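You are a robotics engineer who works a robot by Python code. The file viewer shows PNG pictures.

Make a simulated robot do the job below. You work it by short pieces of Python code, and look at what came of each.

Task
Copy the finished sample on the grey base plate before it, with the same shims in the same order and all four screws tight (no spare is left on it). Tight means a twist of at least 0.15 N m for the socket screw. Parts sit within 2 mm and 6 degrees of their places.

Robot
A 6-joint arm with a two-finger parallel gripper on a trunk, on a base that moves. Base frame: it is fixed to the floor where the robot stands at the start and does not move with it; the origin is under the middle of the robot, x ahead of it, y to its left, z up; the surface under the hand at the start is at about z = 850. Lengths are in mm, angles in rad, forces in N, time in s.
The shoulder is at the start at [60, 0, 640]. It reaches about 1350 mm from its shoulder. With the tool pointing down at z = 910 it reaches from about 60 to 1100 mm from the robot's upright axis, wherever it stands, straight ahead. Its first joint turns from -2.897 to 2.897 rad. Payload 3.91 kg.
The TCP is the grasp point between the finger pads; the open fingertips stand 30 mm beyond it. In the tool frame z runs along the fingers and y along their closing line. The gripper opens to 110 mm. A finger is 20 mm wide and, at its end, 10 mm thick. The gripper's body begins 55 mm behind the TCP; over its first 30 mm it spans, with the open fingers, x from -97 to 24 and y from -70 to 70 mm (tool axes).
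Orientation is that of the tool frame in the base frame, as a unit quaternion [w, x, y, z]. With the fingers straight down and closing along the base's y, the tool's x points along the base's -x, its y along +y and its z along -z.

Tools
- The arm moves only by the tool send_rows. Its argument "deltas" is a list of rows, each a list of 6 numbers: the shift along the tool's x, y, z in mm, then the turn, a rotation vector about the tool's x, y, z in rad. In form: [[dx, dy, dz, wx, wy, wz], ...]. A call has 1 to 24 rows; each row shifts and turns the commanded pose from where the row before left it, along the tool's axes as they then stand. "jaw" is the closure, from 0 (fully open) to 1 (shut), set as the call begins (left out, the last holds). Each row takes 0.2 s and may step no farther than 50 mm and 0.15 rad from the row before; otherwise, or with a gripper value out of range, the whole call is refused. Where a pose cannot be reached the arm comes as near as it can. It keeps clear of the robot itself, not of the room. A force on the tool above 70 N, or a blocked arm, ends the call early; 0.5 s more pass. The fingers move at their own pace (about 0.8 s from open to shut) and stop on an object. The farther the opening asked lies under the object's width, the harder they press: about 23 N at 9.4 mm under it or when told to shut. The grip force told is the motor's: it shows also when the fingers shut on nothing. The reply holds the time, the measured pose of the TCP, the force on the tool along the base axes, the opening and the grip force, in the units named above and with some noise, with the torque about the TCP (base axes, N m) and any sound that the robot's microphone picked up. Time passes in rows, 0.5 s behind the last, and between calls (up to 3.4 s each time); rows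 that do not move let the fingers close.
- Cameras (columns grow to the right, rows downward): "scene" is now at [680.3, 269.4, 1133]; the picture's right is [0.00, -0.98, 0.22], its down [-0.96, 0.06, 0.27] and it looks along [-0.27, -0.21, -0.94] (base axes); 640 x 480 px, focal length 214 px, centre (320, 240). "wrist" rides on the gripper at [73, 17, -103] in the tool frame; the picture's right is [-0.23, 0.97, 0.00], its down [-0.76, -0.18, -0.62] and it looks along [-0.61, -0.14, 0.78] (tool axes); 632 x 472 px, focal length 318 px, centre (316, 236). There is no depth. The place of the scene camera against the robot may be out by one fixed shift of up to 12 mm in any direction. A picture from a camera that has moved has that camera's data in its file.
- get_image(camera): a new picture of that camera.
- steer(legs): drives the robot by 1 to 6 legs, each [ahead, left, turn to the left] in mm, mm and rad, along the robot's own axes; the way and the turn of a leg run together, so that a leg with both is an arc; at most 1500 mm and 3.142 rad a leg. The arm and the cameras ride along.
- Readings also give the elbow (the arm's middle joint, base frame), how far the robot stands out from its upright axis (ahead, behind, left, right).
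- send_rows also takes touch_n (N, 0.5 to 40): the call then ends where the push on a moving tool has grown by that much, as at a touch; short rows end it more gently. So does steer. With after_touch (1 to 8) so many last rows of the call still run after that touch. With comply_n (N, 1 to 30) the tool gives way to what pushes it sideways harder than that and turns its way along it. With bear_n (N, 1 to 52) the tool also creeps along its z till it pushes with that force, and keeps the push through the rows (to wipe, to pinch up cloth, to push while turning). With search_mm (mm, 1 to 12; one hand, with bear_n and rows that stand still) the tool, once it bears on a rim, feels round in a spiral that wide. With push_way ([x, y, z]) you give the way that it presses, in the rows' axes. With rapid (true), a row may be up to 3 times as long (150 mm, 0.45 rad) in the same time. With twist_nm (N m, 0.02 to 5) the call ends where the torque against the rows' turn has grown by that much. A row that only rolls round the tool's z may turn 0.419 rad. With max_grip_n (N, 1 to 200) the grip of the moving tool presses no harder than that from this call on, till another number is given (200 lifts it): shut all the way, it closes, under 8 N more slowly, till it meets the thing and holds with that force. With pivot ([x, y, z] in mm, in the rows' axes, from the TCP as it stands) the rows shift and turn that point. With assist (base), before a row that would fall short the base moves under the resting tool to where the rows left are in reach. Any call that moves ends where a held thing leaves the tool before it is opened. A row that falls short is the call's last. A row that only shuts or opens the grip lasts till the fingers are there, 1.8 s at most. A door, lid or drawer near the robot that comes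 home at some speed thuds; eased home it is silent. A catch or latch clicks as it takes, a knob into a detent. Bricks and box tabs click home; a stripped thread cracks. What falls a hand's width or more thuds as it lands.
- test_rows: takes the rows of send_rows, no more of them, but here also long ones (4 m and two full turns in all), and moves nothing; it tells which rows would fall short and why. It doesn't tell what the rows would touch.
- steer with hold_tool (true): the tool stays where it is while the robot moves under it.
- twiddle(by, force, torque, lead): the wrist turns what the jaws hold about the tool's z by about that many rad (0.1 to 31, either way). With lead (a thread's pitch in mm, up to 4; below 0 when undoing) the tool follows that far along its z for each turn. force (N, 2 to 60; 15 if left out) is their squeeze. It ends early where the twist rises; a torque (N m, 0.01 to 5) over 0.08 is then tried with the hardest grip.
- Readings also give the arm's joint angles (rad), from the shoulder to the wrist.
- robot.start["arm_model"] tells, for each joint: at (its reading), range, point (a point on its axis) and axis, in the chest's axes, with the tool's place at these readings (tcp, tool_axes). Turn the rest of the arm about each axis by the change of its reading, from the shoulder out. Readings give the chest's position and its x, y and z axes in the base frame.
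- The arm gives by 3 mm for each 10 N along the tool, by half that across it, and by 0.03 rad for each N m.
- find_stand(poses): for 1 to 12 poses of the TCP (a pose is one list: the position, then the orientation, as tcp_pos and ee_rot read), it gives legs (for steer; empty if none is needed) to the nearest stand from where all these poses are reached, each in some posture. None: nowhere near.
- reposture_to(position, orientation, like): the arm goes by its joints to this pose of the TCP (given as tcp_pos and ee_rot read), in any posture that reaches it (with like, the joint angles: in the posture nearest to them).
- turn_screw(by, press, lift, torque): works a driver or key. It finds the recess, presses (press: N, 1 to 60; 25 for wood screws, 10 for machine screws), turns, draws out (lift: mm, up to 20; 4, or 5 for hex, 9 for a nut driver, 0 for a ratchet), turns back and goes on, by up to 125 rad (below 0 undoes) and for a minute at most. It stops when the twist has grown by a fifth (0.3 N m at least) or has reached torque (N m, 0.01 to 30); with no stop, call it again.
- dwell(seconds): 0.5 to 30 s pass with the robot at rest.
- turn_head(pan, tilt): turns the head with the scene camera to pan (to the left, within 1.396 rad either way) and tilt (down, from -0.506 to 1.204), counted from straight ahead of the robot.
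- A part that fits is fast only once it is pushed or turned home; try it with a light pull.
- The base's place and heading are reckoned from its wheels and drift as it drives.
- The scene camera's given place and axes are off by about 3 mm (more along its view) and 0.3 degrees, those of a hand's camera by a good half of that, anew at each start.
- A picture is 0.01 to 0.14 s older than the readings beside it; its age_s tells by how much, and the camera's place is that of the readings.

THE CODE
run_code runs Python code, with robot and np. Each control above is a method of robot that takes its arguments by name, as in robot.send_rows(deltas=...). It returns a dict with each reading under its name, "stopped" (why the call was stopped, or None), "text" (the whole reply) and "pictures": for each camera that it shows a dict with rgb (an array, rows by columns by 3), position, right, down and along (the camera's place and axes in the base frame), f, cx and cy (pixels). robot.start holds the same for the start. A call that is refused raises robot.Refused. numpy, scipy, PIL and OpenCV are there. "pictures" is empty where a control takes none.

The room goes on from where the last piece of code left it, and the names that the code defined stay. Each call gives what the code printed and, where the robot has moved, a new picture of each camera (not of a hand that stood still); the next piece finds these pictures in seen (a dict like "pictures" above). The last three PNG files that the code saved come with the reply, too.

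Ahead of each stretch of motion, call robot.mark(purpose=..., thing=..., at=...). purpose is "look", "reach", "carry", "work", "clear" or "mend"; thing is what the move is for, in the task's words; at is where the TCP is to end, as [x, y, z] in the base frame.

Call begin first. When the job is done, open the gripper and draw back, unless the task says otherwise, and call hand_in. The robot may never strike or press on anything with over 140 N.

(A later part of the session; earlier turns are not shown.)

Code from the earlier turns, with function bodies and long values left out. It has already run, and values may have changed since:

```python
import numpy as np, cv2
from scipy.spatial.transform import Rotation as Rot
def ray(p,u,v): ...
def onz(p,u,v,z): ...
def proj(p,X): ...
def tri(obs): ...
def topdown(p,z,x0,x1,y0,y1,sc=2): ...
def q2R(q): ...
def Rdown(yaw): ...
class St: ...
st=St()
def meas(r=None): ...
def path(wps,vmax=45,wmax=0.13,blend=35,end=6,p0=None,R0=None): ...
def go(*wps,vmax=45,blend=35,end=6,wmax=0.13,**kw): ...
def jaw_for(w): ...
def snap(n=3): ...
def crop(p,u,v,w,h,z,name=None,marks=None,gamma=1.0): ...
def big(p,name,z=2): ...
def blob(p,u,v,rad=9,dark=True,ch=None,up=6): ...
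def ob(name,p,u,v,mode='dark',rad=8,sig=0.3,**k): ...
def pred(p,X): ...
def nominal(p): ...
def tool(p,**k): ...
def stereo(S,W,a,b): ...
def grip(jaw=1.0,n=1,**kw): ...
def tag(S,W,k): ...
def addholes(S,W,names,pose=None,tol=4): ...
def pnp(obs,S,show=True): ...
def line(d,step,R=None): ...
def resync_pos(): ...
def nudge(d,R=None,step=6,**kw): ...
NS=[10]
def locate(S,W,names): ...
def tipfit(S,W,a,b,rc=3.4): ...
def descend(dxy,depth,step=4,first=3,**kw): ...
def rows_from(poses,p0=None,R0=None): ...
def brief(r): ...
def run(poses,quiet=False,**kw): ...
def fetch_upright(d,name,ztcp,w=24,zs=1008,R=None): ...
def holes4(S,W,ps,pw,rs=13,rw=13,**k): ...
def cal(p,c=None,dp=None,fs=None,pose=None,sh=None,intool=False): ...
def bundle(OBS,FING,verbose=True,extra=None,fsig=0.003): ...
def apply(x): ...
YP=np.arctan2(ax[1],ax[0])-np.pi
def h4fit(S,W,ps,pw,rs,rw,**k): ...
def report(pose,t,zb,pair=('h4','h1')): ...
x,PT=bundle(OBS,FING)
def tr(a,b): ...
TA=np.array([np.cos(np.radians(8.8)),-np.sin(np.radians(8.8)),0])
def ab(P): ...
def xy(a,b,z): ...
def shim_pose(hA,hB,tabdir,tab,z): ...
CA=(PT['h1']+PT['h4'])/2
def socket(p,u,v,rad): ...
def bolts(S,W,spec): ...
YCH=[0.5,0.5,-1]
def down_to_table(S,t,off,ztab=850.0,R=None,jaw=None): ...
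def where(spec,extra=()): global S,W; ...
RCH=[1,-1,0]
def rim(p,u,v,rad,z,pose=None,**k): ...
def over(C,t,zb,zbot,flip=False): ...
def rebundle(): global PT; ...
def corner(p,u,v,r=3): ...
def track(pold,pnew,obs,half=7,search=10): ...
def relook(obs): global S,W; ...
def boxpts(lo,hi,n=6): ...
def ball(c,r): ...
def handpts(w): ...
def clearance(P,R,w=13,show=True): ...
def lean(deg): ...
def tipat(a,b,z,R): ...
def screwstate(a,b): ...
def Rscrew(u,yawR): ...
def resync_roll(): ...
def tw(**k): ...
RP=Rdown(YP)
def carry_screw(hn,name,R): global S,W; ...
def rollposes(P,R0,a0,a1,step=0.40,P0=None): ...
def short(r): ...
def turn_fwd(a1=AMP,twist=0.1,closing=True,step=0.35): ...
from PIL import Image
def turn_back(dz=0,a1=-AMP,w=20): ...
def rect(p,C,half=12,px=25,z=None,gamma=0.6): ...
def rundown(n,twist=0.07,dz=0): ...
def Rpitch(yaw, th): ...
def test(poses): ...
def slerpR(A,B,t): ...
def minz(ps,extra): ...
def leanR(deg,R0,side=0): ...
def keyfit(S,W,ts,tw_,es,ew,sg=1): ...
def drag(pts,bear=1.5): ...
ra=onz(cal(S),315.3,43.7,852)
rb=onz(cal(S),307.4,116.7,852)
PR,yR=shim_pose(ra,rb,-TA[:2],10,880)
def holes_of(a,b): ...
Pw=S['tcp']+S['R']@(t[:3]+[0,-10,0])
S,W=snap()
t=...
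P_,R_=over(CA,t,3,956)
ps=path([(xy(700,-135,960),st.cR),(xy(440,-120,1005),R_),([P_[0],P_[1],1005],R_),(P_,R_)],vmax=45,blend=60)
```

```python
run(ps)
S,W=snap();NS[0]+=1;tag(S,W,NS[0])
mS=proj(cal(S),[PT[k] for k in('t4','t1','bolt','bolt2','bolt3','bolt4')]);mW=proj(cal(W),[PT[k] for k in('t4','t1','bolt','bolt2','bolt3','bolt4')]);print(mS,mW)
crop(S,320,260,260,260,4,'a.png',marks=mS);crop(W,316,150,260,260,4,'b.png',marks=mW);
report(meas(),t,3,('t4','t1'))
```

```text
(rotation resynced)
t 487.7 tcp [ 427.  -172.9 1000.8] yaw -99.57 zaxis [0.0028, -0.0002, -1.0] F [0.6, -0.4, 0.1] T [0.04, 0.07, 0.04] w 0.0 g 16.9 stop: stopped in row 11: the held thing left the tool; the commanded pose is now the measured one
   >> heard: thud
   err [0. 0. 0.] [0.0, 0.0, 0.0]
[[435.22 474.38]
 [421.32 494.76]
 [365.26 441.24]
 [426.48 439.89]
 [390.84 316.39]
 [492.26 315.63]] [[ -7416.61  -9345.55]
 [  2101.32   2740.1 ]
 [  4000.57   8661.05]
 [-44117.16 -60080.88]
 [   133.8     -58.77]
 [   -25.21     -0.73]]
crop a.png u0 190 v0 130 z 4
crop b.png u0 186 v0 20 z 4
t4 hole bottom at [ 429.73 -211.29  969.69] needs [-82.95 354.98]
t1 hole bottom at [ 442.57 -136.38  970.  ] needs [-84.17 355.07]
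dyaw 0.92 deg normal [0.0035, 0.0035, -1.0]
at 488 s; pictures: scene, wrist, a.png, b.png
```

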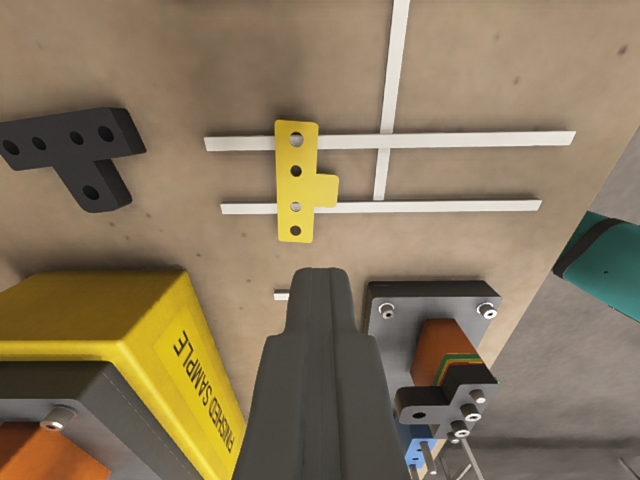

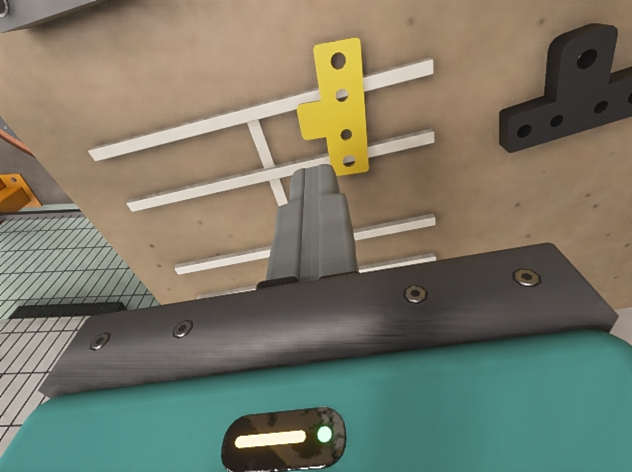

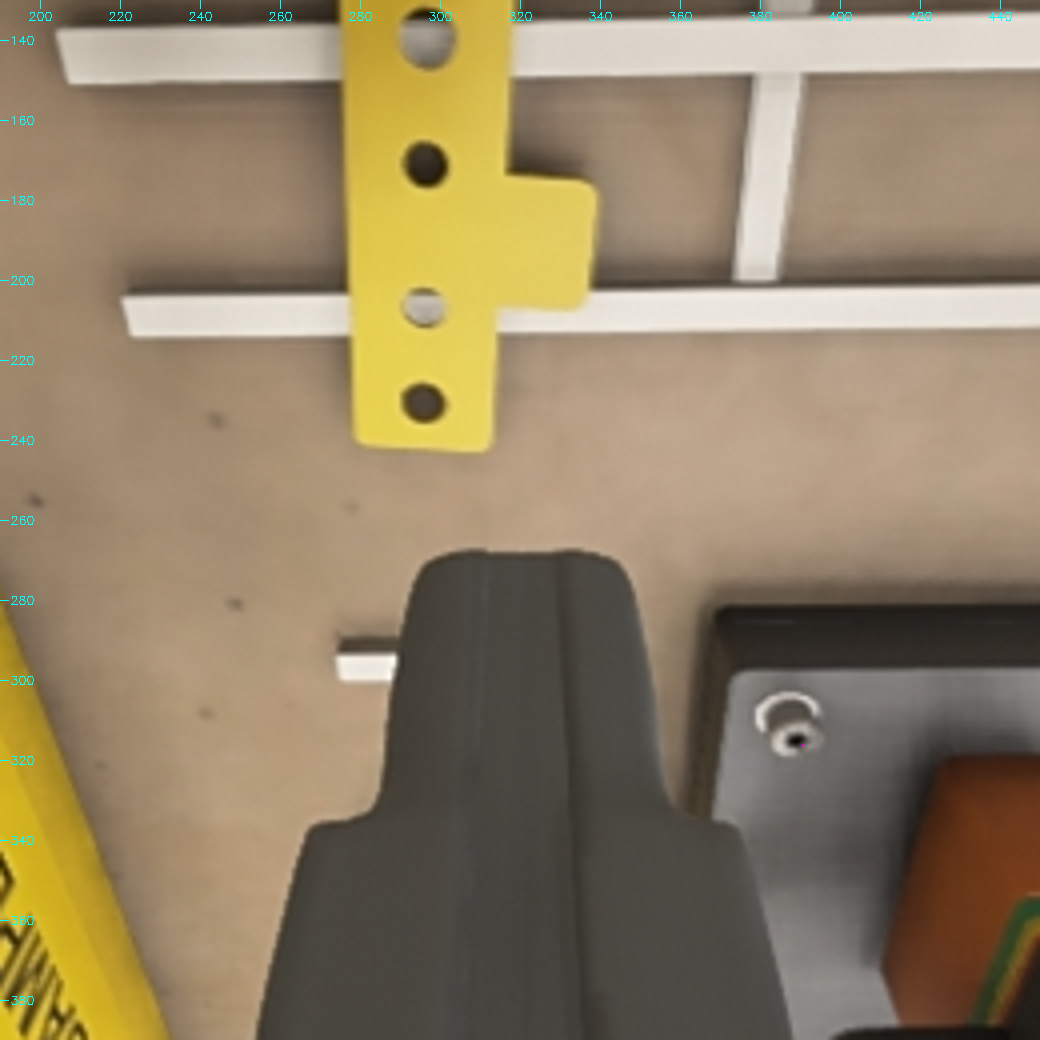

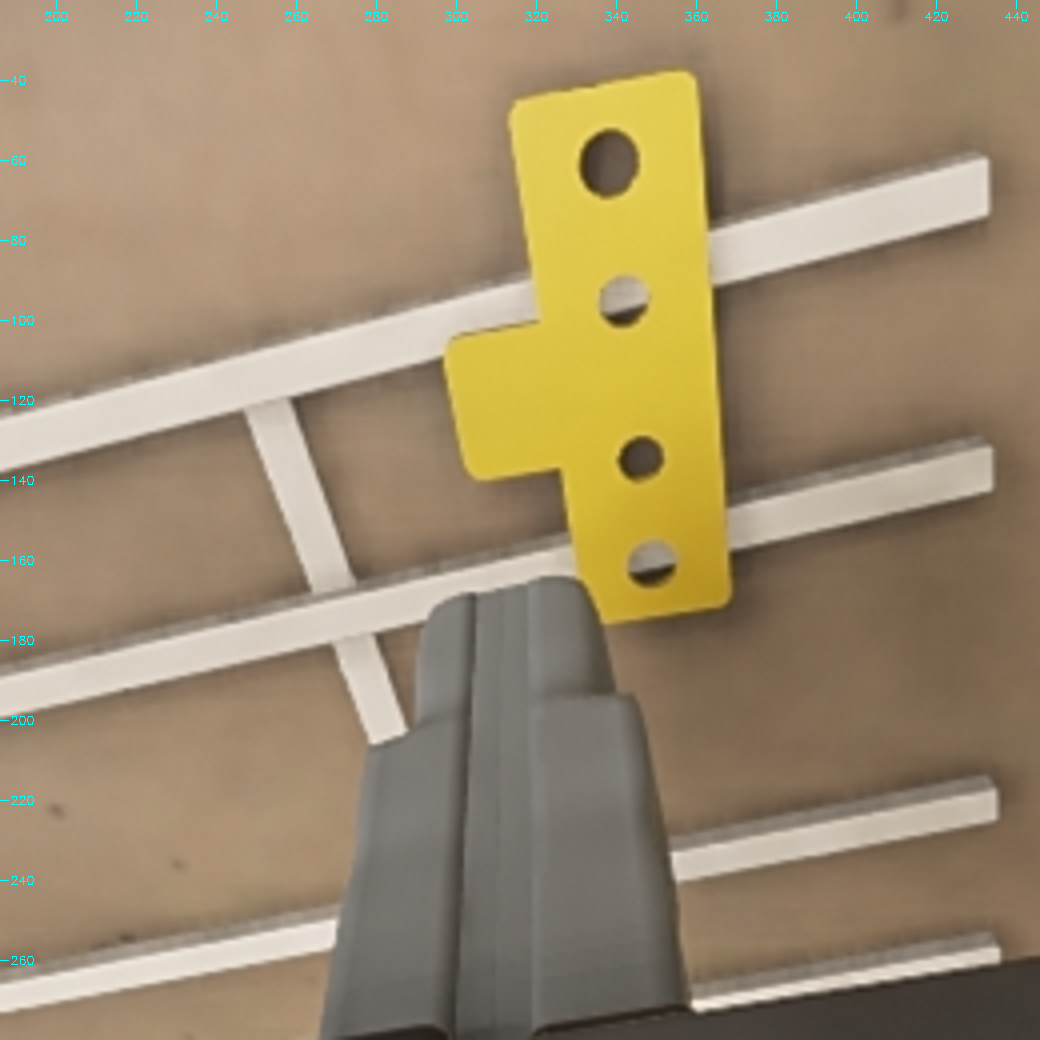

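```python
t=h4fit(S,W,[(296.7,139.5),(296.2,171),(296,206.7),(295.8,230.5)],[(349,160.7),(346.2,134.4),(342,95),(338.3,60.6)],[10,9,9,9],[9,9,10,12],ch=YCH)
P,R=meas();c=P+R@t[:3];print(c,ab(c))
for nm,us,uw in[('railA end far',(222.8,214.2),(433.3,58.8)),('railA end near',(220.3,204),(433.3,73.5)),('railB far',(207,151),(434.2,131.2)),('railB near',(204,137.2),(434.2,142.3))]:
    X,e=tri([(cal(S),*us),(cal(W),*uw)]);print(nm,ab(X),e)
print(ab(onz(cal(S),374,200,852)),ab(onz(cal(S),385,200,852)))
```

```text
part centre [ -7.95  20.24 142.16] yaw 3.73 pitch 0.35 deg res [-0.29 -0.19 -0.29 -0.02 -0.38 -0.08 -0.36  0.06 -0.29  0.04 -0.39 -0.06 -0.25  0.12 -0.32 -0.19]
[ 446.04 -184.14  858.7 ] [ 468.96 -113.73  858.7 ]
railA end far [537.13 -91.46 855.09] [[-0.2, -0.0], [-0.2, -0.0]]
railA end near [ 537.01 -101.07  855.18] [[-0.1, -0.0], [-0.1, -0.0]]
railB far [ 537.03 -144.37  855.35] [[-0.1, -0.0], [-0.1, -0.0]]
railB near [ 537.02 -154.1   854.79] [[-0.2, -0.1], [-0.2, -0.0]]
[ 401.52 -101.74  852.  ] [ 391.81 -101.61  852.  ]
at 488 s; pictures: none, as the robot has not moved
```

```python
st.cp,st.cR=meas()
Rg_=Rdown(np.arctan2(-R[0,1],R[1,1])-t[3]);print(np.degrees(np.arctan2(-Rg_[0,1],Rg_[1,1])))
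Pw=c+Rg_@[-4.5,-10,0]
robot.mark(purpose="mend",thing="yellow shim, fallen on the rails",at=[float(Pw[0]),float(Pw[1]),882.5])
go(([Pw[0],Pw[1],930],Rg_),([Pw[0],Pw[1],900],Rg_),vmax=25,blend=15,jaw=jaw_for(66))
S,W=snap();NS[0]+=1;tag(S,W,NS[0])
HY=np.array([c+Rg_[:,0]*x for x in(-38,-15,15,38)]);mS=proj(cal(S),HY);mW=proj(cal(W),HY)
t=h4fit(S,W,[tuple(m) for m in mS],[tuple(m) for m in mW],[19,15,13,13],[12,12,13,16],ch=YCH)
```

```text
-103.29932175673702
t 489.5 tcp [ 434.1 -182.3  901.8] yaw -103.49 zaxis [-0.0012, 0.0016, -1.0] F [0.2, -0.7, 0.7] T [0.0, 0.01, 0.01] w 66.0 g 0.0 stop: None
   err [-1.17  3.91  1.8 ] [0.0016, 0.0012, -0.0033]
part centre [ 2.86 11.11 41.56] yaw -0.17 pitch 0.10 deg res [ 0.08  0.06 -0.01 -0.2   0.03  0.13 -0.05 -0.03  0.06  0.03  0.09  0.    0.07  0.22 -0.12 -0.24]
at 490 s; pictures: scene, wrist
```

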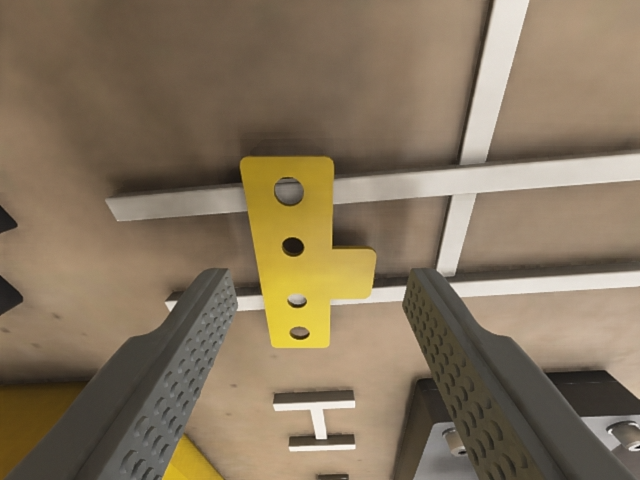

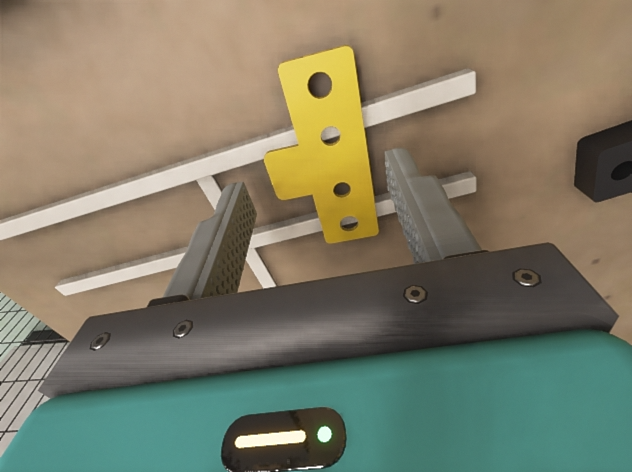

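```python
P,R=meas();d=R@(t[:3]-[5.5,10,23.0]);print(d)
descend(d[:2],-d[2],step=3,first=3,touch_n=2.5)
print(ab(meas()[0]))
grip(1.0)
go((st.cp+[0,0,25],st.cR),vmax=15)
S,W=snap();NS[0]+=1;tag(S,W,NS[0])
```

```text
[  0.44  -2.79 -18.57]
t 491.4 tcp [ 434.7 -188.7  882.9] yaw -103.49 zaxis [-0.0012, 0.0016, -1.0] F [0.2, -0.4, -0.3] T [0.0, -0.03, 0.01] w 66.0 g 0.0 stop: None
   err [-1.01  0.31  1.47] [0.0016, 0.0012, -0.0033]
[ 458.45 -119.98  882.9 ]
t 492.5 tcp [ 435.9 -187.8  882.9] yaw -103.49 zaxis [-0.0012, 0.0016, -1.0] F [0.5, -0.5, -0.9] T [0.01, -0.01, 0.04] w 49.6 g 22.5 stop: None
   >> mean force: [0.07, -0.09, 0.13]
   err [0.19 1.21 1.47] [0.0016, 0.0012, -0.0033]
t 493.6 tcp [ 435.3 -189.4  906.2] yaw -103.49 zaxis [-0.0012, 0.0016, -1.0] F [0.0, 0.4, -1.1] T [0.02, -0.05, 0.01] w 49.6 g 22.9 stop: None
   err [-0.41 -0.39 -0.23] [0.0016, 0.0012, -0.0033]
at 494 s; pictures: scene, wrist
```

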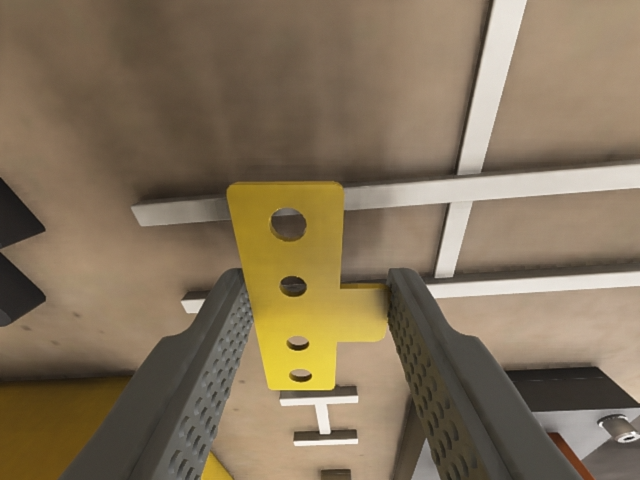

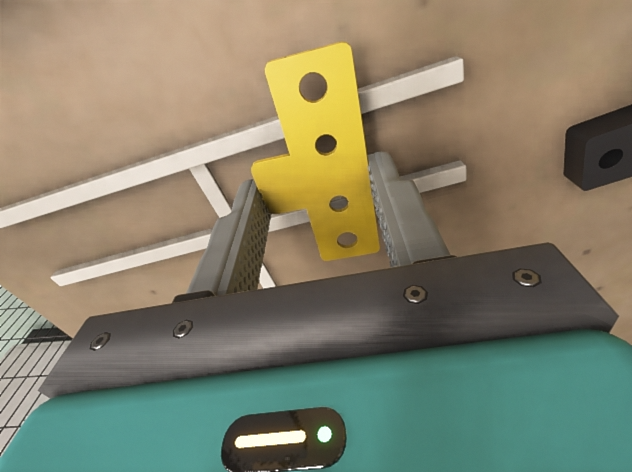

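```python
t=h4fit(S,W,[(288.5,224.5),(293,286),(298,343),(300.5,375.5)],[(346.5,239.5),(338.5,203.5),(325.5,144),(313,86.5)],[22,16,14,14],[12,12,14,17],ch=YCH)
P_,R_=over(CA,t,3,957)
robot.mark(purpose="carry",thing="yellow shim, onto the blue riser",at=[float(P_[0]),float(P_[1]),951])
ps=path([(xy(450,-105,1000),R_),([P_[0],P_[1],1000],R_),(P_,R_)],vmax=34,blend=60)
print(len(ps));print([np.round(ab(P)).astype(int).tolist() for P,R in ps])
run(ps)
S,W=snap();NS[0]+=1;tag(S,W,NS[0])
mS=proj(cal(S),[PT[k] for k in('t4','t1','bolt','bolt2','bolt3','bolt4')]);mW=proj(cal(W),[PT[k] for k in('t4','t1','bolt','bolt2','bolt3','bolt4')]);print(mS,mW)
crop(S,320,290,260,260,4,'a.png',marks=mS);crop(W,316,150,260,260,4,'b.png',marks=mW);
report(meas(),t,3,('t4','t1'))
```

```text
part centre [ 7.13  9.11 22.27] yaw -0.02 pitch 0.31 deg res [ 0.07  0.42 -0.06 -0.23  0.09 -0.28 -0.2   0.16  0.02 -0.11  0.1   0.03  0.01  0.1  -0.1   0.15]
16
[[458, -118, 918], [456, -114, 943], [451, -107, 976], [441, -84, 997], [428, -53, 1000], [415, -22, 1000], [402, 9, 1000], [389, 40, 1000], [376, 71, 1000], [363, 102, 1000], [350, 133, 1000], [337, 165, 1000], [324, 196, 1000], [314, 219, 1000], [312, 226, 988], [312, 226, 982]]
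t 497.8 tcp [341.  174.8 982.2] yaw -98.76 zaxis [0.0041, -0.0017, -1.0] F [0.4, -0.4, -0.6] T [-0.02, -0.01, 0.01] w 49.6 g 23.0 stop: None
   err [-1.49 -0.84 -0.07] [-0.0017, -0.0041, 0.0009]
[[ 290.76  211.76]
 [ 300.55  351.09]
 [ 236.86  301.06]
 [ 357.31  300.02]
 [ -60.35 -876.09]
 [ 485.52 -887.25]] [[346.95 223.46]
 [315.67  75.82]
 [423.31 -47.93]
 [227.12  10.3 ]
 [428.81 318.7 ]
 [334.45 332.06]]
crop a.png u0 190 v0 160 z 4
crop b.png u0 186 v0 20 z 4
t4 hole bottom at [345.42 142.87 956.8 ] needs [1.36 0.81]
t1 hole bottom at [356.97 217.99 957.12] needs [1.44 0.69]
dyaw -0.07 deg normal [0.0049, 0.0036, -1.0]
at 498 s; pictures: scene, wrist, a.png, b.png
```

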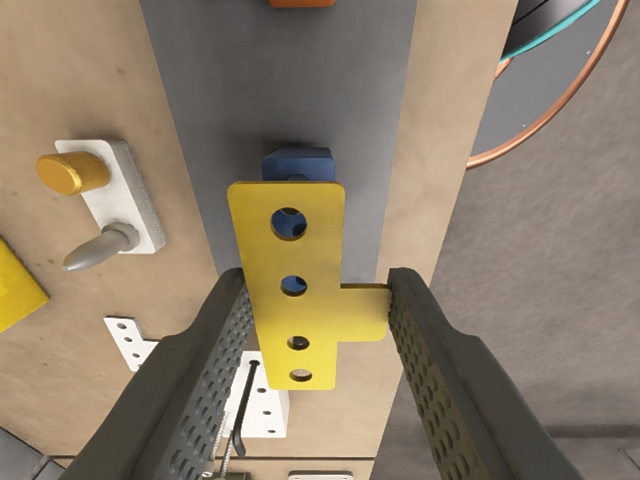

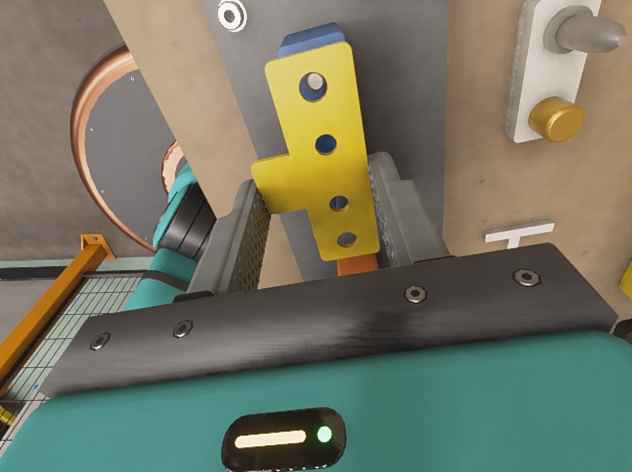

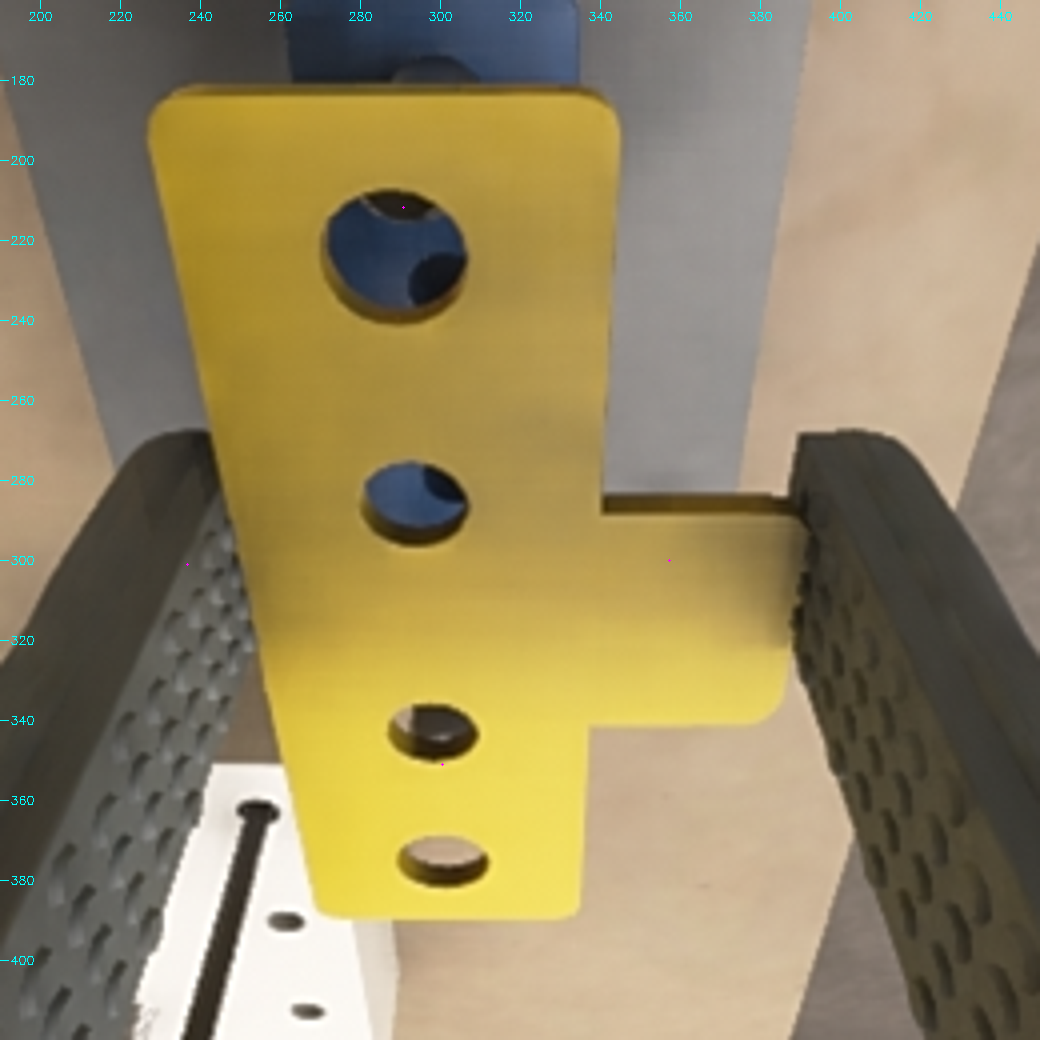

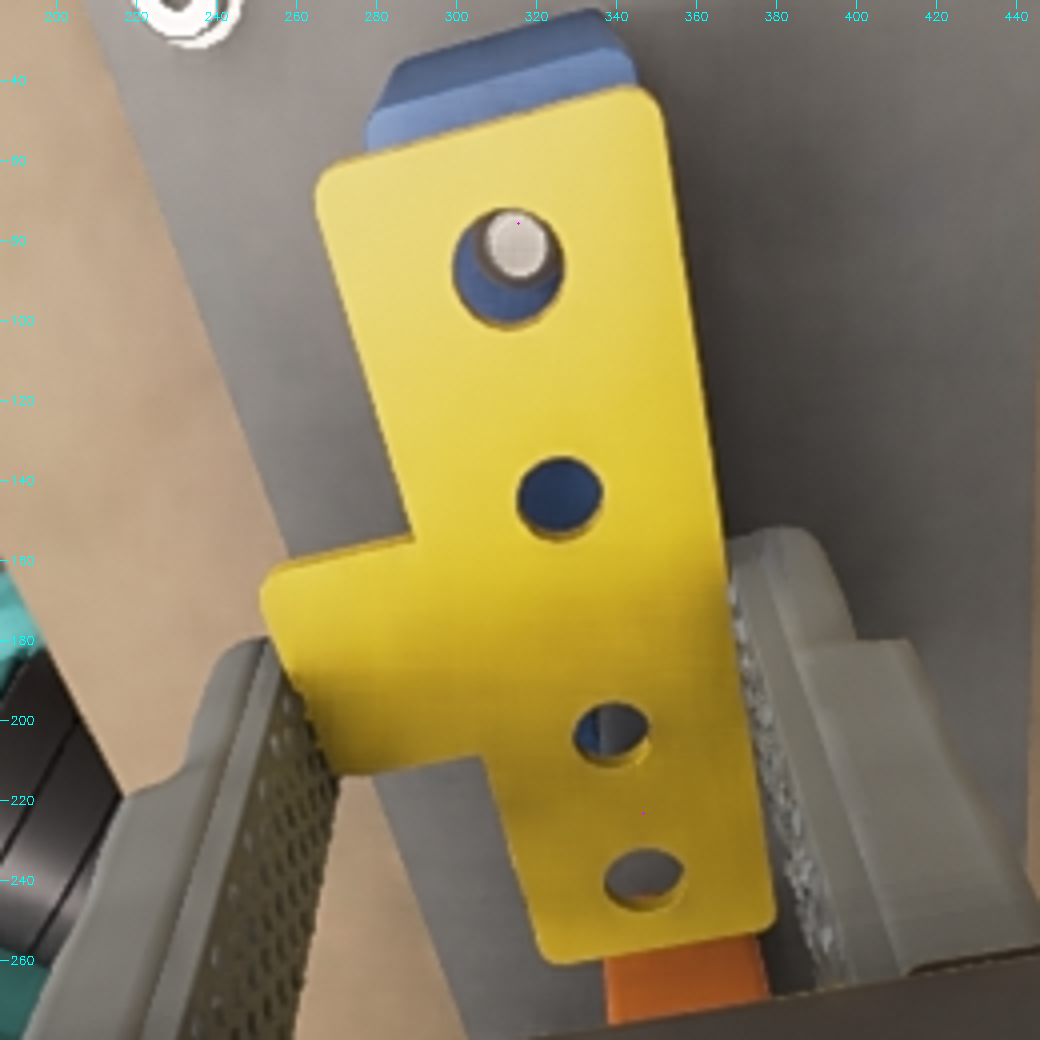

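```python
def ontz(p,u,v,z):
    o,d=ray(tool(p),u,v);return o+d*(z-o[2])/d[2]
def holes_t(t,zb):
    d=Rot.from_euler('zy',t[3:5]).apply([1,0,0]);return t[:3]-38*d+[0,0,zb],t[:3]+38*d+[0,0,zb]
P,R=meas()
def dowel_off(S,W,t,zb,uw,us_edge,rc=3.4,ztop=947.5):
    P,R=meas();zt=P[2]-ztop;dn=R.T@[0,0,-1]
    hA,hB=holes_t(t,zb);out=[]
    if us_edge is not None:
        d4=ontz(S,*us_edge,zt)-[rc,0,0];e=d4-(hA+dn*(zt-hA[2]));print('t4 tool',d4,'off',e[:2]);out.append(e)
    if uw is not None:
        d1=ontz(W,*uw,zt);e=d1-(hB+dn*(zt-hB[2]));print('t1 tool',d1,'off',e[:2]);out.append(e)
    e=R@np.mean(out,0);print('world',e);return e
e=dowel_off(S,W,t,3,(315.2,80.8),(290.5,214.8))
o,pose=None,where([('bolt2','w')],extra=[('t1',W,315.2,80.8,.35)]);report(pose,t,3,('t4','t1'))
```

```text
t4 tool [-32.14  10.46  34.7 ] off [-1.28  1.37]
t1 tool [44.29  9.75 34.7 ] off [-0.85  0.7 ]
world [ 0.86 -1.21  0.01]
[('bolt2', 'w', 229.3, 16.3)]
pnp 2 d [1.12 2.39 3.68] [ 1.85 -0.   -0.74] rms 0.03833448912792461 []
t4 hole bottom at [346.52 145.3  960.42] needs [ 0.26 -1.61]
t1 hole bottom at [358.12 220.41 960.88] needs [ 0.28 -1.73]
dyaw -0.03 deg normal [0.0049, 0.0054, -1.0]
at 498 s; pictures: none, as the robot has not moved
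```

```python
descend([0.7,-1.3],31,step=3,first=3,touch_n=3)
report(meas(),t,3,('t4','t1'))
```

```text
t 500.6 tcp [343.5 175.1 950.5] yaw -98.76 zaxis [0.0026, -0.003, -1.0] F [-1.1, 0.0, -0.4] T [-0.01, 0.03, 0.0] w 49.6 g 22.5 stop: None
   err [ 0.31  0.76 -0.77] [-0.003, -0.0026, 0.0009]
t4 hole bottom at [347.88 143.14 925.13] needs [-1.1   0.55]
t1 hole bottom at [359.43 218.26 925.34] needs [-1.03  0.43]
dyaw -0.07 deg normal [0.0034, 0.0023, -1.0]
at 501 s; pictures: scene, wrist
```

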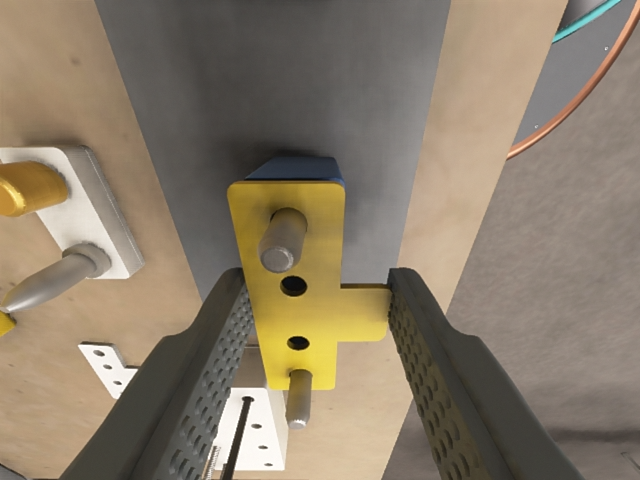

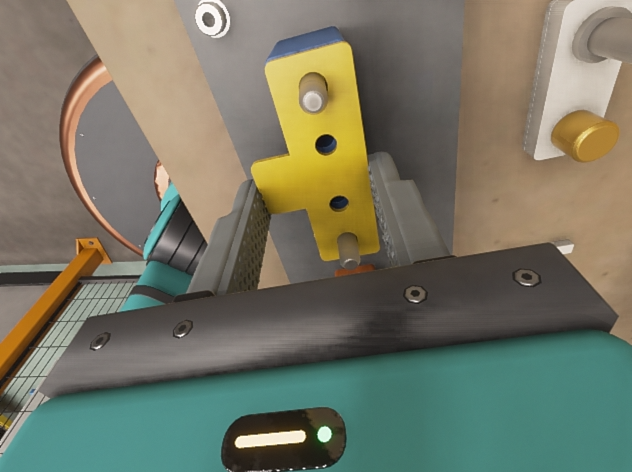

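```python
nudge([0,0,-4.5],step=1.5,touch_n=2.5)
RR=Rdown(yR)
robot.mark(purpose="reach",thing="red shim",at=[float(x) for x in PR])
ps=[(st.cp.copy(),st.cR.copy())]+path([(st.cp+[0,0,54],st.cR),(xy(450,-140,1000),RP),(PR-TA*30+[0,0,62],RR),(PR-TA*5+[0,0,26],RR)],vmax=49.5,blend=50)
print(len(ps),min([clearance(P,R,60,False) for P,R in ps],key=lambda m:m[1]))
print([np.round(ab(P)).astype(int).tolist() for P,R in ps])
run(ps[:1],jaw=jaw_for(60),quiet=True) if False else None
run(ps,jaw=jaw_for(60))
S,W=snap();NS[0]+=1;tag(S,W,NS[0]);print(st.last['stands out'])
HR=holes_of(ra,rb);mS=proj(cal(S),HR);mW=proj(cal(W),HR);print(mS,mW)
t=h4fit(S,W,[tuple(m) for m in mS],[tuple(m) for m in mW],[19,15,13,13],[12,12,13,16],ch=RCH)
```

```text
t 501.5 tcp [343.4 174.9 946.4] yaw -98.76 zaxis [0.0041, -0.0017, -1.0] F [1.0, 0.0, 0.0] T [0.03, -0.01, -0.01] w 49.6 g 23.3 stop: None
   err [ 0.21  0.56 -0.37] [-0.0017, -0.0041, 0.0009]
21 (('wrist', 'wall'), 10.9)
[[312, 225, 947], [312, 225, 959], [313, 224, 984], [324, 195, 1001], [341, 149, 1001], [358, 104, 1001], [375, 58, 1000], [392, 13, 1000], [410, -33, 1000], [427, -78, 1000], [448, -122, 999], [487, -149, 993], [534, -161, 984], [580, -172, 975], [627, -183, 966], [673, -195, 958], [716, -206, 949], [750, -213, 941], [768, -215, 924], [777, -215, 911], [780, -215, 906]]
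t 507.0 tcp [ 739.4 -331.5  907. ] yaw -107.15 zaxis [0.004, -0.002, -1.0] F [0.2, 0.0, 0.2] T [0.02, -0.01, 0.01] w 59.7 g 0.1 stop: None
   err [1.21 0.48 1.  ] [-0.002, -0.004, 0.004]
[800.0, 305.0, 305.0, 447.0]
[[299.15 175.51]
 [301.37 226.54]
 [303.61 278.19]
 [304.98 309.7 ]] [[343.75 214.9 ]
 [336.94 182.63]
 [326.29 132.2 ]
 [316.35  85.14]]
part centre [ 0.93  9.5  56.15] yaw 0.24 pitch -0.10 deg res [ 0.08 -0.04 -0.06 -0.12 -0.   -0.02  0.06  0.1   0.05  0.08  0.05  0.06  0.02 -0.02 -0.04 -0.18]
at 507 s; pictures: scene, wrist
```

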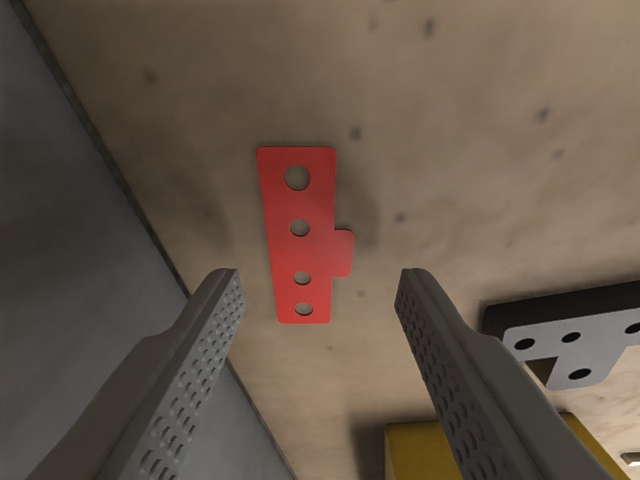

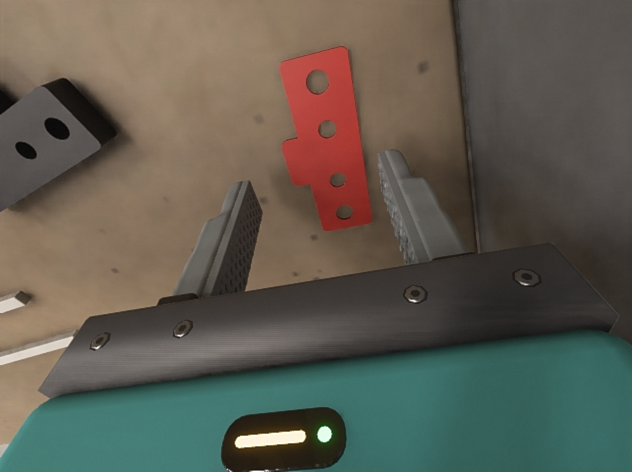

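```python
tR=t.copy();SR=S
for i in range(24,42):
    p=st.log[i]['scene'];print(i,np.round(p['tcp'],1))
ims=[np.array(Image.fromarray(st.log[i]['scene']['rgb'][130:400,190:450])) for i in range(26,42)]
Image.fromarray(np.vstack([np.hstack(ims[k*4:k*4+4]) for k in range(4)])).save('a.png')
```

```text
24 [314.5  23.3 945.8]
25 [ 683.6 -481.7  931.8]
26 [ 675.7 -480.1  906.5]
27 [327.3  -3.6 988.7]
28 [324.3  -6.1 983.5]
29 [323.3  -4.9 951.1]
30 [ 570.8 -496.5  922.4]
31 [ 568.4 -493.3  899.9]
32 [324.6  24.5 986.7]
33 [322.4  23.5 982.3]
34 [323.1  22.6 953.3]
35 [ 725.9 -354.4  934. ]
36 [ 718.2 -353.9  910. ]
37 [348.6  19.2 992.1]
38 [347.8  19.  988.2]
39 [346.7  19.9 961.8]
40 [477.7 309.3 960.9]
41 [ 477.8  305.7 1010.2]
at 507 s; pictures: a.png
```

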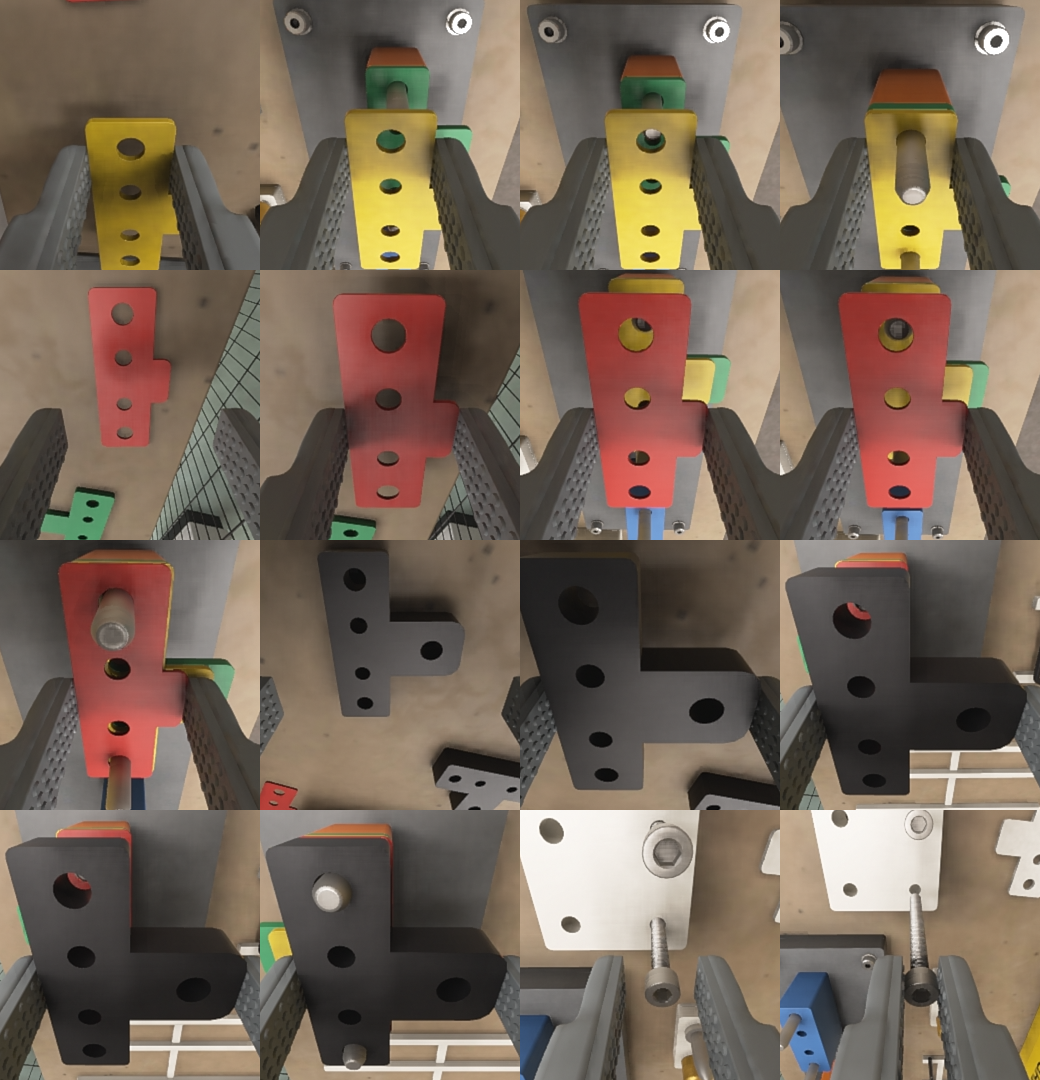

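```python
for i in(31,32,33):
    S_,W_=st.log[i]['scene'],st.log[i]['wrist']
    g=np.array([[x-1.5,4.5,28.5] for x in(-38,-15,15,38)])
    tt=h4fit(S_,W_,[tuple(m) for m in proj(tool(S_),g)],[tuple(m) for m in proj(tool(W_),g)],[24,17,15,15],[13,13,15,18],ch=RCH)
```

```text
part centre [ 0.65  4.99 29.07] yaw 0.61 pitch -0.05 deg res [-0.05  0.16 -0.22 -0.24  0.02 -0.08 -0.03  0.12 -0.11 -0.03 -0.19  0.31 -0.12 -0.09  0.02 -0.06]
part centre [ 0.59  4.87 29.  ] yaw 0.61 pitch -0.04 deg res [ 0.08  0.18  0.08 -0.18  0.01 -0.09 -0.01  0.11  0.12  0.05  0.21  0.03 -0.06  0.01  0.01 -0.02]
part centre [ 0.59  4.88 28.98] yaw 0.62 pitch -0.04 deg res [ 0.05  0.12  0.06 -0.14  0.09 -0.1  -0.06  0.12  0.08  0.06  0.2   0.05 -0.08 -0.    0.01 -0.07]
at 507 s; pictures: none, as the robot has not moved
```

```python
down_to_table(SR,tR,np.array([0,-5.5,0]),ztab=849.5,jaw=jaw_for(56))
print(ab(meas()[0]))
r=robot.send_rows(deltas=[[0]*6]*2,bear_n=4);st.last=r;brief(r);resync_pos()
grip(1.0)
robot.mark(purpose="carry",thing="red shim, to the rails for a deeper grip",at=[float(x) for x in xy(465,-122.7,886)])
go((st.cp+[0,0,10],st.cR),(st.cp-TA*12+[0,0,26],st.cR),vmax=20,blend=5)
S,W=snap();NS[0]+=1;tag(S,W,NS[0])
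g=np.array([[x,4.5,29] for x in(-38,-15,15,38)])
t=h4fit(S,W,[tuple(m) for m in proj(tool(S),g)],[tuple(m) for m in proj(tool(W),g)],[24,17,15,15],[13,13,15,18],ch=RCH)
```

```text
t 508.5 tcp [ 742.8 -330.9  886.4] yaw -107.66 zaxis [0.004, -0.002, -1.0] F [1.0, -0.2, 0.7] T [-0.02, 0.03, 0.0] w 55.8 g 0.1 stop: None
   err [-0.92  1.   -0.1 ] [-0.002, -0.004, -0.0048]
t 510.2 tcp [ 742.  -332.   881.9] yaw -107.66 zaxis [0.0028, -0.0004, -1.0] F [0.5, 0.0, -0.6] T [-0.02, 0.01, 0.01] w 55.8 g 0.0 stop: stopped in row 6: the force on the tool changed by as much as was asked; the commanded pose now lies on the row's line, as far along as the tool got
   err [0. 0. 0.] [-0.0004, -0.0028, -0.0048]
t 510.8 tcp [ 742.1 -331.8  881.6] yaw -107.66 zaxis [0.0028, -0.0004, -1.0] F [-0.1, -1.2, 1.4] T [0.01, 0.02, 0.04] w 55.8 g 0.1 stop: None
   >> mean force: [-0.24, -0.75, 0.32]
[ 784.12 -214.36  881.6 ]
t 511.4 tcp [ 741.9 -331.7  881.6] yaw -107.66 zaxis [0.0028, -0.0004, -1.0] F [2.6, -2.5, 4.2] T [0.0, 0.06, 0.03] w 55.1 g 0.0 stop: None
   >> mean force: [1.86, -2.73, 3.93]
t 512.3 tcp [ 741.2 -333.4  879.6] yaw -107.57 zaxis [0.004, -0.002, -1.0] F [1.2, 1.1, 4.4] T [0.04, 0.15, -0.03] w 40.8 g 23.3 stop: None
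   >> mean force: [0.16, -0.34, 4.22]
   err [-0.7 -1.7 -2. ] [-0.002, -0.004, -0.0032]
t 513.4 tcp [ 731.2 -331.2  907.2] yaw -107.57 zaxis [0.0072, 0.0003, -1.0] F [0.6, 0.4, -1.0] T [-0.01, 0.0, 0.01] w 40.8 g 22.9 stop: None
   err [ 1.16 -1.34 -0.4 ] [0.0003, -0.0072, -0.0032]
part centre [ 0.63  4.81 28.97] yaw 0.76 pitch 0.05 deg res [ 0.18 -0.08 -0.12  0.11  0.12 -0.12  0.06  0.09  0.05  0.11  0.26 -0.1   0.   -0.06  0.01 -0.01]
at 513 s; pictures: scene, wrist
```

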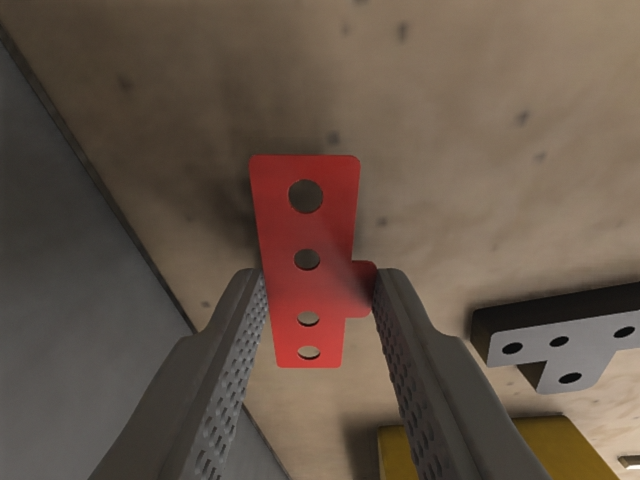

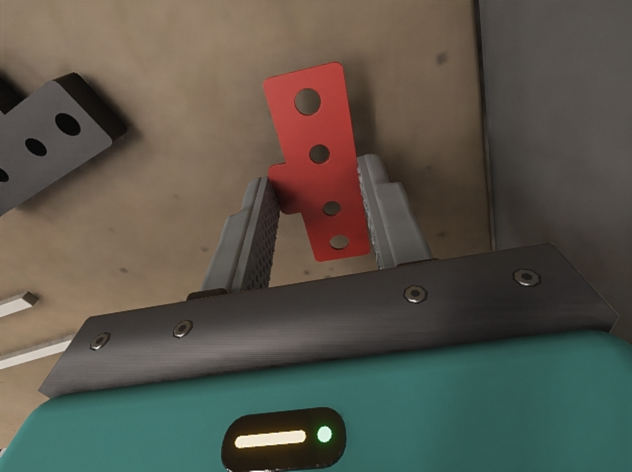

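```python
Rr_=Rdown(YP+t[3])
Pr=xy(465,-123,896)
ps=path([(xy(600,-175,914),Rr_),(Pr+[0,0,12],Rr_),(Pr,Rr_)],vmax=26,blend=40)
print(len(ps),min([clearance(P,R,42,False) for P,R in ps],key=lambda m:m[1]))
run(ps)
if not st.last['stopped']:
    print(ab(meas()[0]))
    descend([0,0],14,step=1.5,first=3,touch_n=2)
    print(ab(meas()[0]))
```

```text
15 (('wrist', 'wall'), 30.4)
t 516.7 tcp [ 441.2 -194.5  893.4] yaw -98.19 zaxis [0.0041, -0.0017, -1.0] F [-0.7, 0.4, -1.0] T [0.01, 0.02, 0.03] w 40.8 g 22.6 stop: None
   err [ 0.49 -1.81 -2.6 ] [-0.0017, -0.0041, -0.0029]
[ 465.76 -124.71  893.4 ]
t 518.1 tcp [ 440.3 -192.8  886.9] yaw -98.19 zaxis [0.0028, -0.0002, -1.0] F [0.5, 0.9, 0.9] T [-0.03, 0.04, 0.02] w 40.8 g 23.2 stop: stopped in row 4: the force on the tool changed by as much as was asked; the commanded pose now lies on the row's line, as far along as the tool got
   err [0. 0. 0.] [-0.0002, -0.0028, -0.0029]
[ 464.61 -123.17  886.9 ]
at 518 s; pictures: scene, wrist
```

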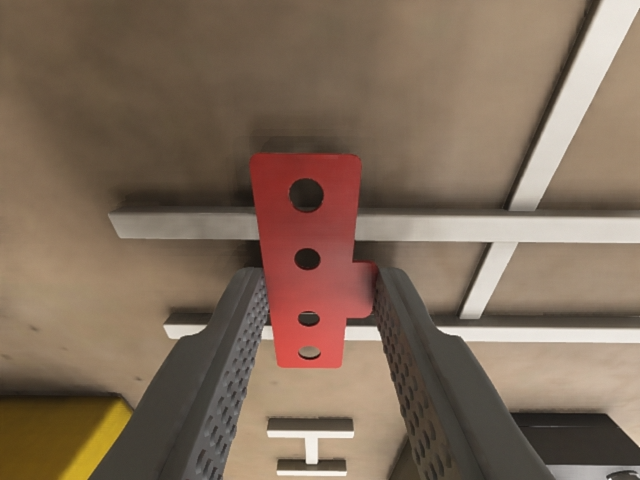

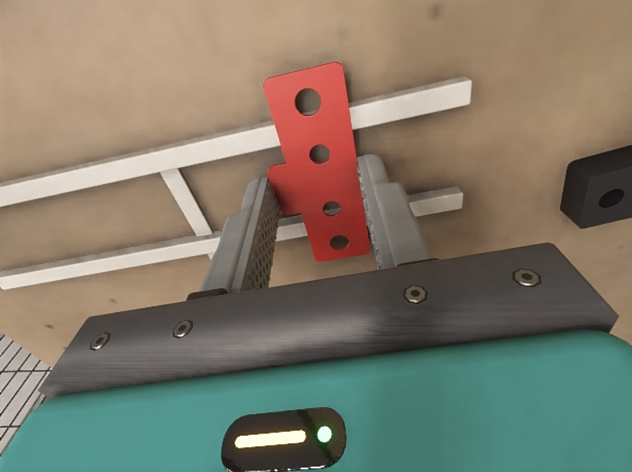

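```python
run([(st.cp.copy(),st.cR.copy())]+line([0,0,-4.5],1.5),jaw=jaw_for(49),touch_n=3)
grip(1.0)
robot.mark(purpose="carry",thing="red shim, onto the yellow one on the blue riser",at=[float(CA[0]-5),float(CA[1]),951])
go((st.cp+[0,0,25],st.cR),vmax=15)
S,W=snap();NS[0]+=1;tag(S,W,NS[0])
g=np.array([[x,4.8,24.5] for x in(-38,-15,15,38)])
t=h4fit(S,W,[tuple(m) for m in proj(tool(S),g)],[tuple(m) for m in proj(tool(W),g)],[25,18,15,15],[13,13,15,18],ch=RCH)
```

```text
t 520.4 tcp [ 439.1 -191.2  881.8] yaw -98.19 zaxis [0.0028, -0.0002, -1.0] F [-0.9, 0.6, 0.3] T [-0.01, -0.01, 0.03] w 49.0 g 0.1 stop: None
   err [-1.2  1.6 -0.6] [-0.0002, -0.0028, -0.0029]
t 521.2 tcp [ 439.5 -191.7  881.8] yaw -98.19 zaxis [0.0013, -0.0015, -1.0] F [-0.2, 1.0, 0.0] T [0.01, 0.01, 0.01] w 41.1 g 22.8 stop: None
   >> mean force: [-0.06, 0.12, 0.08]
   err [-0.8  1.1 -0.6] [-0.0015, -0.0013, -0.0029]
t 522.3 tcp [ 439.9 -193.3  906.4] yaw -98.19 zaxis [-0.0002, -0.0028, -1.0] F [-0.3, 0.0, 0.2] T [-0.02, 0.02, -0.02] w 41.1 g 23.1 stop: None
   err [-0.4 -0.5 -1. ] [-0.0028, 0.0002, -0.0029]
part centre [ 0.02  4.92 23.53] yaw 0.03 pitch 0.19 deg res [ 0.03  0.05 -0.02 -0.15  0.1  -0.09 -0.08  0.14 -0.09  0.15  0.24  0.03  0.03 -0.08 -0.11 -0.09]
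at 522 s; pictures: scene, wrist
```

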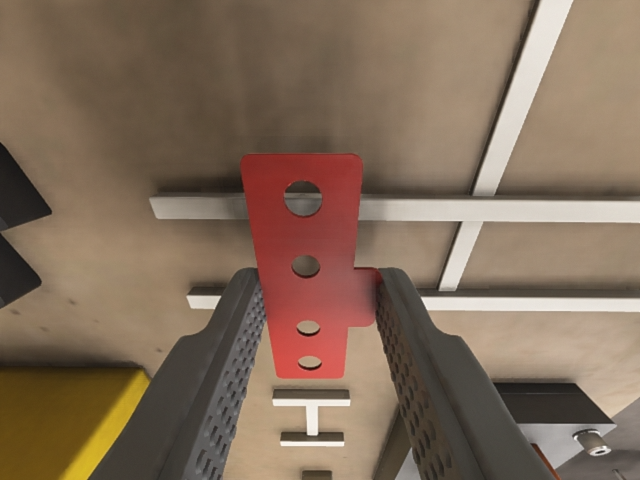

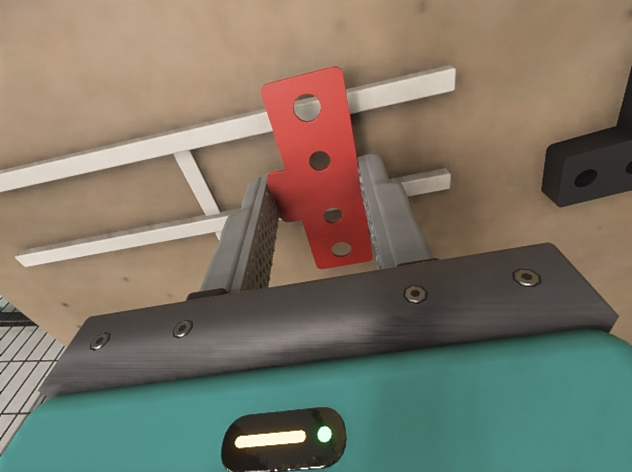

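```python
P_,R_=over(CA,t,2,956)
ps=path([(xy(455,-108,1000),R_),([P_[0],P_[1],1000],R_),(P_,R_)],vmax=34,blend=60)
run(ps)
S,W=snap();NS[0]+=1;tag(S,W,NS[0])
mS=proj(cal(S),[PT[k] for k in('t4','t1')]);mW=proj(cal(W),[PT[k] for k in('t4','t1')]);print(mS,mW)
A=crop(S,303,195,70,70,10,marks=mS,gamma=0.7);B=crop(W,307,105,70,70,10,marks=mW,gamma=0.8);Image.fromarray(np.hstack([A,B])).save('a.png')
report(meas(),t,2,('t4','t1'))
```

```text
t 526.1 tcp [347.6 182.5 979.3] yaw -98.76 zaxis [-0.0002, -0.0028, -1.0] F [0.1, 0.9, -0.7] T [-0.04, -0.01, 0.02] w 41.1 g 22.3 stop: None
   err [-0.12  0.49 -2.23] [-0.0028, 0.0002, -0.0001]
[[304.37 189.35]
 [310.   345.72]] [[340.74 240.19]
 [308.14 102.69]]
crop None u0 268 v0 160 z 10
crop None u0 272 v0 70 z 10
t4 hole bottom at [346.65 144.15 953.75] needs [ 0.13 -0.47]
t1 hole bottom at [358.27 219.26 953.79] needs [ 0.13 -0.58]
dyaw -0.02 deg normal [0.0003, 0.0005, -1.0]
at 526 s; pictures: scene, wrist, a.png
```

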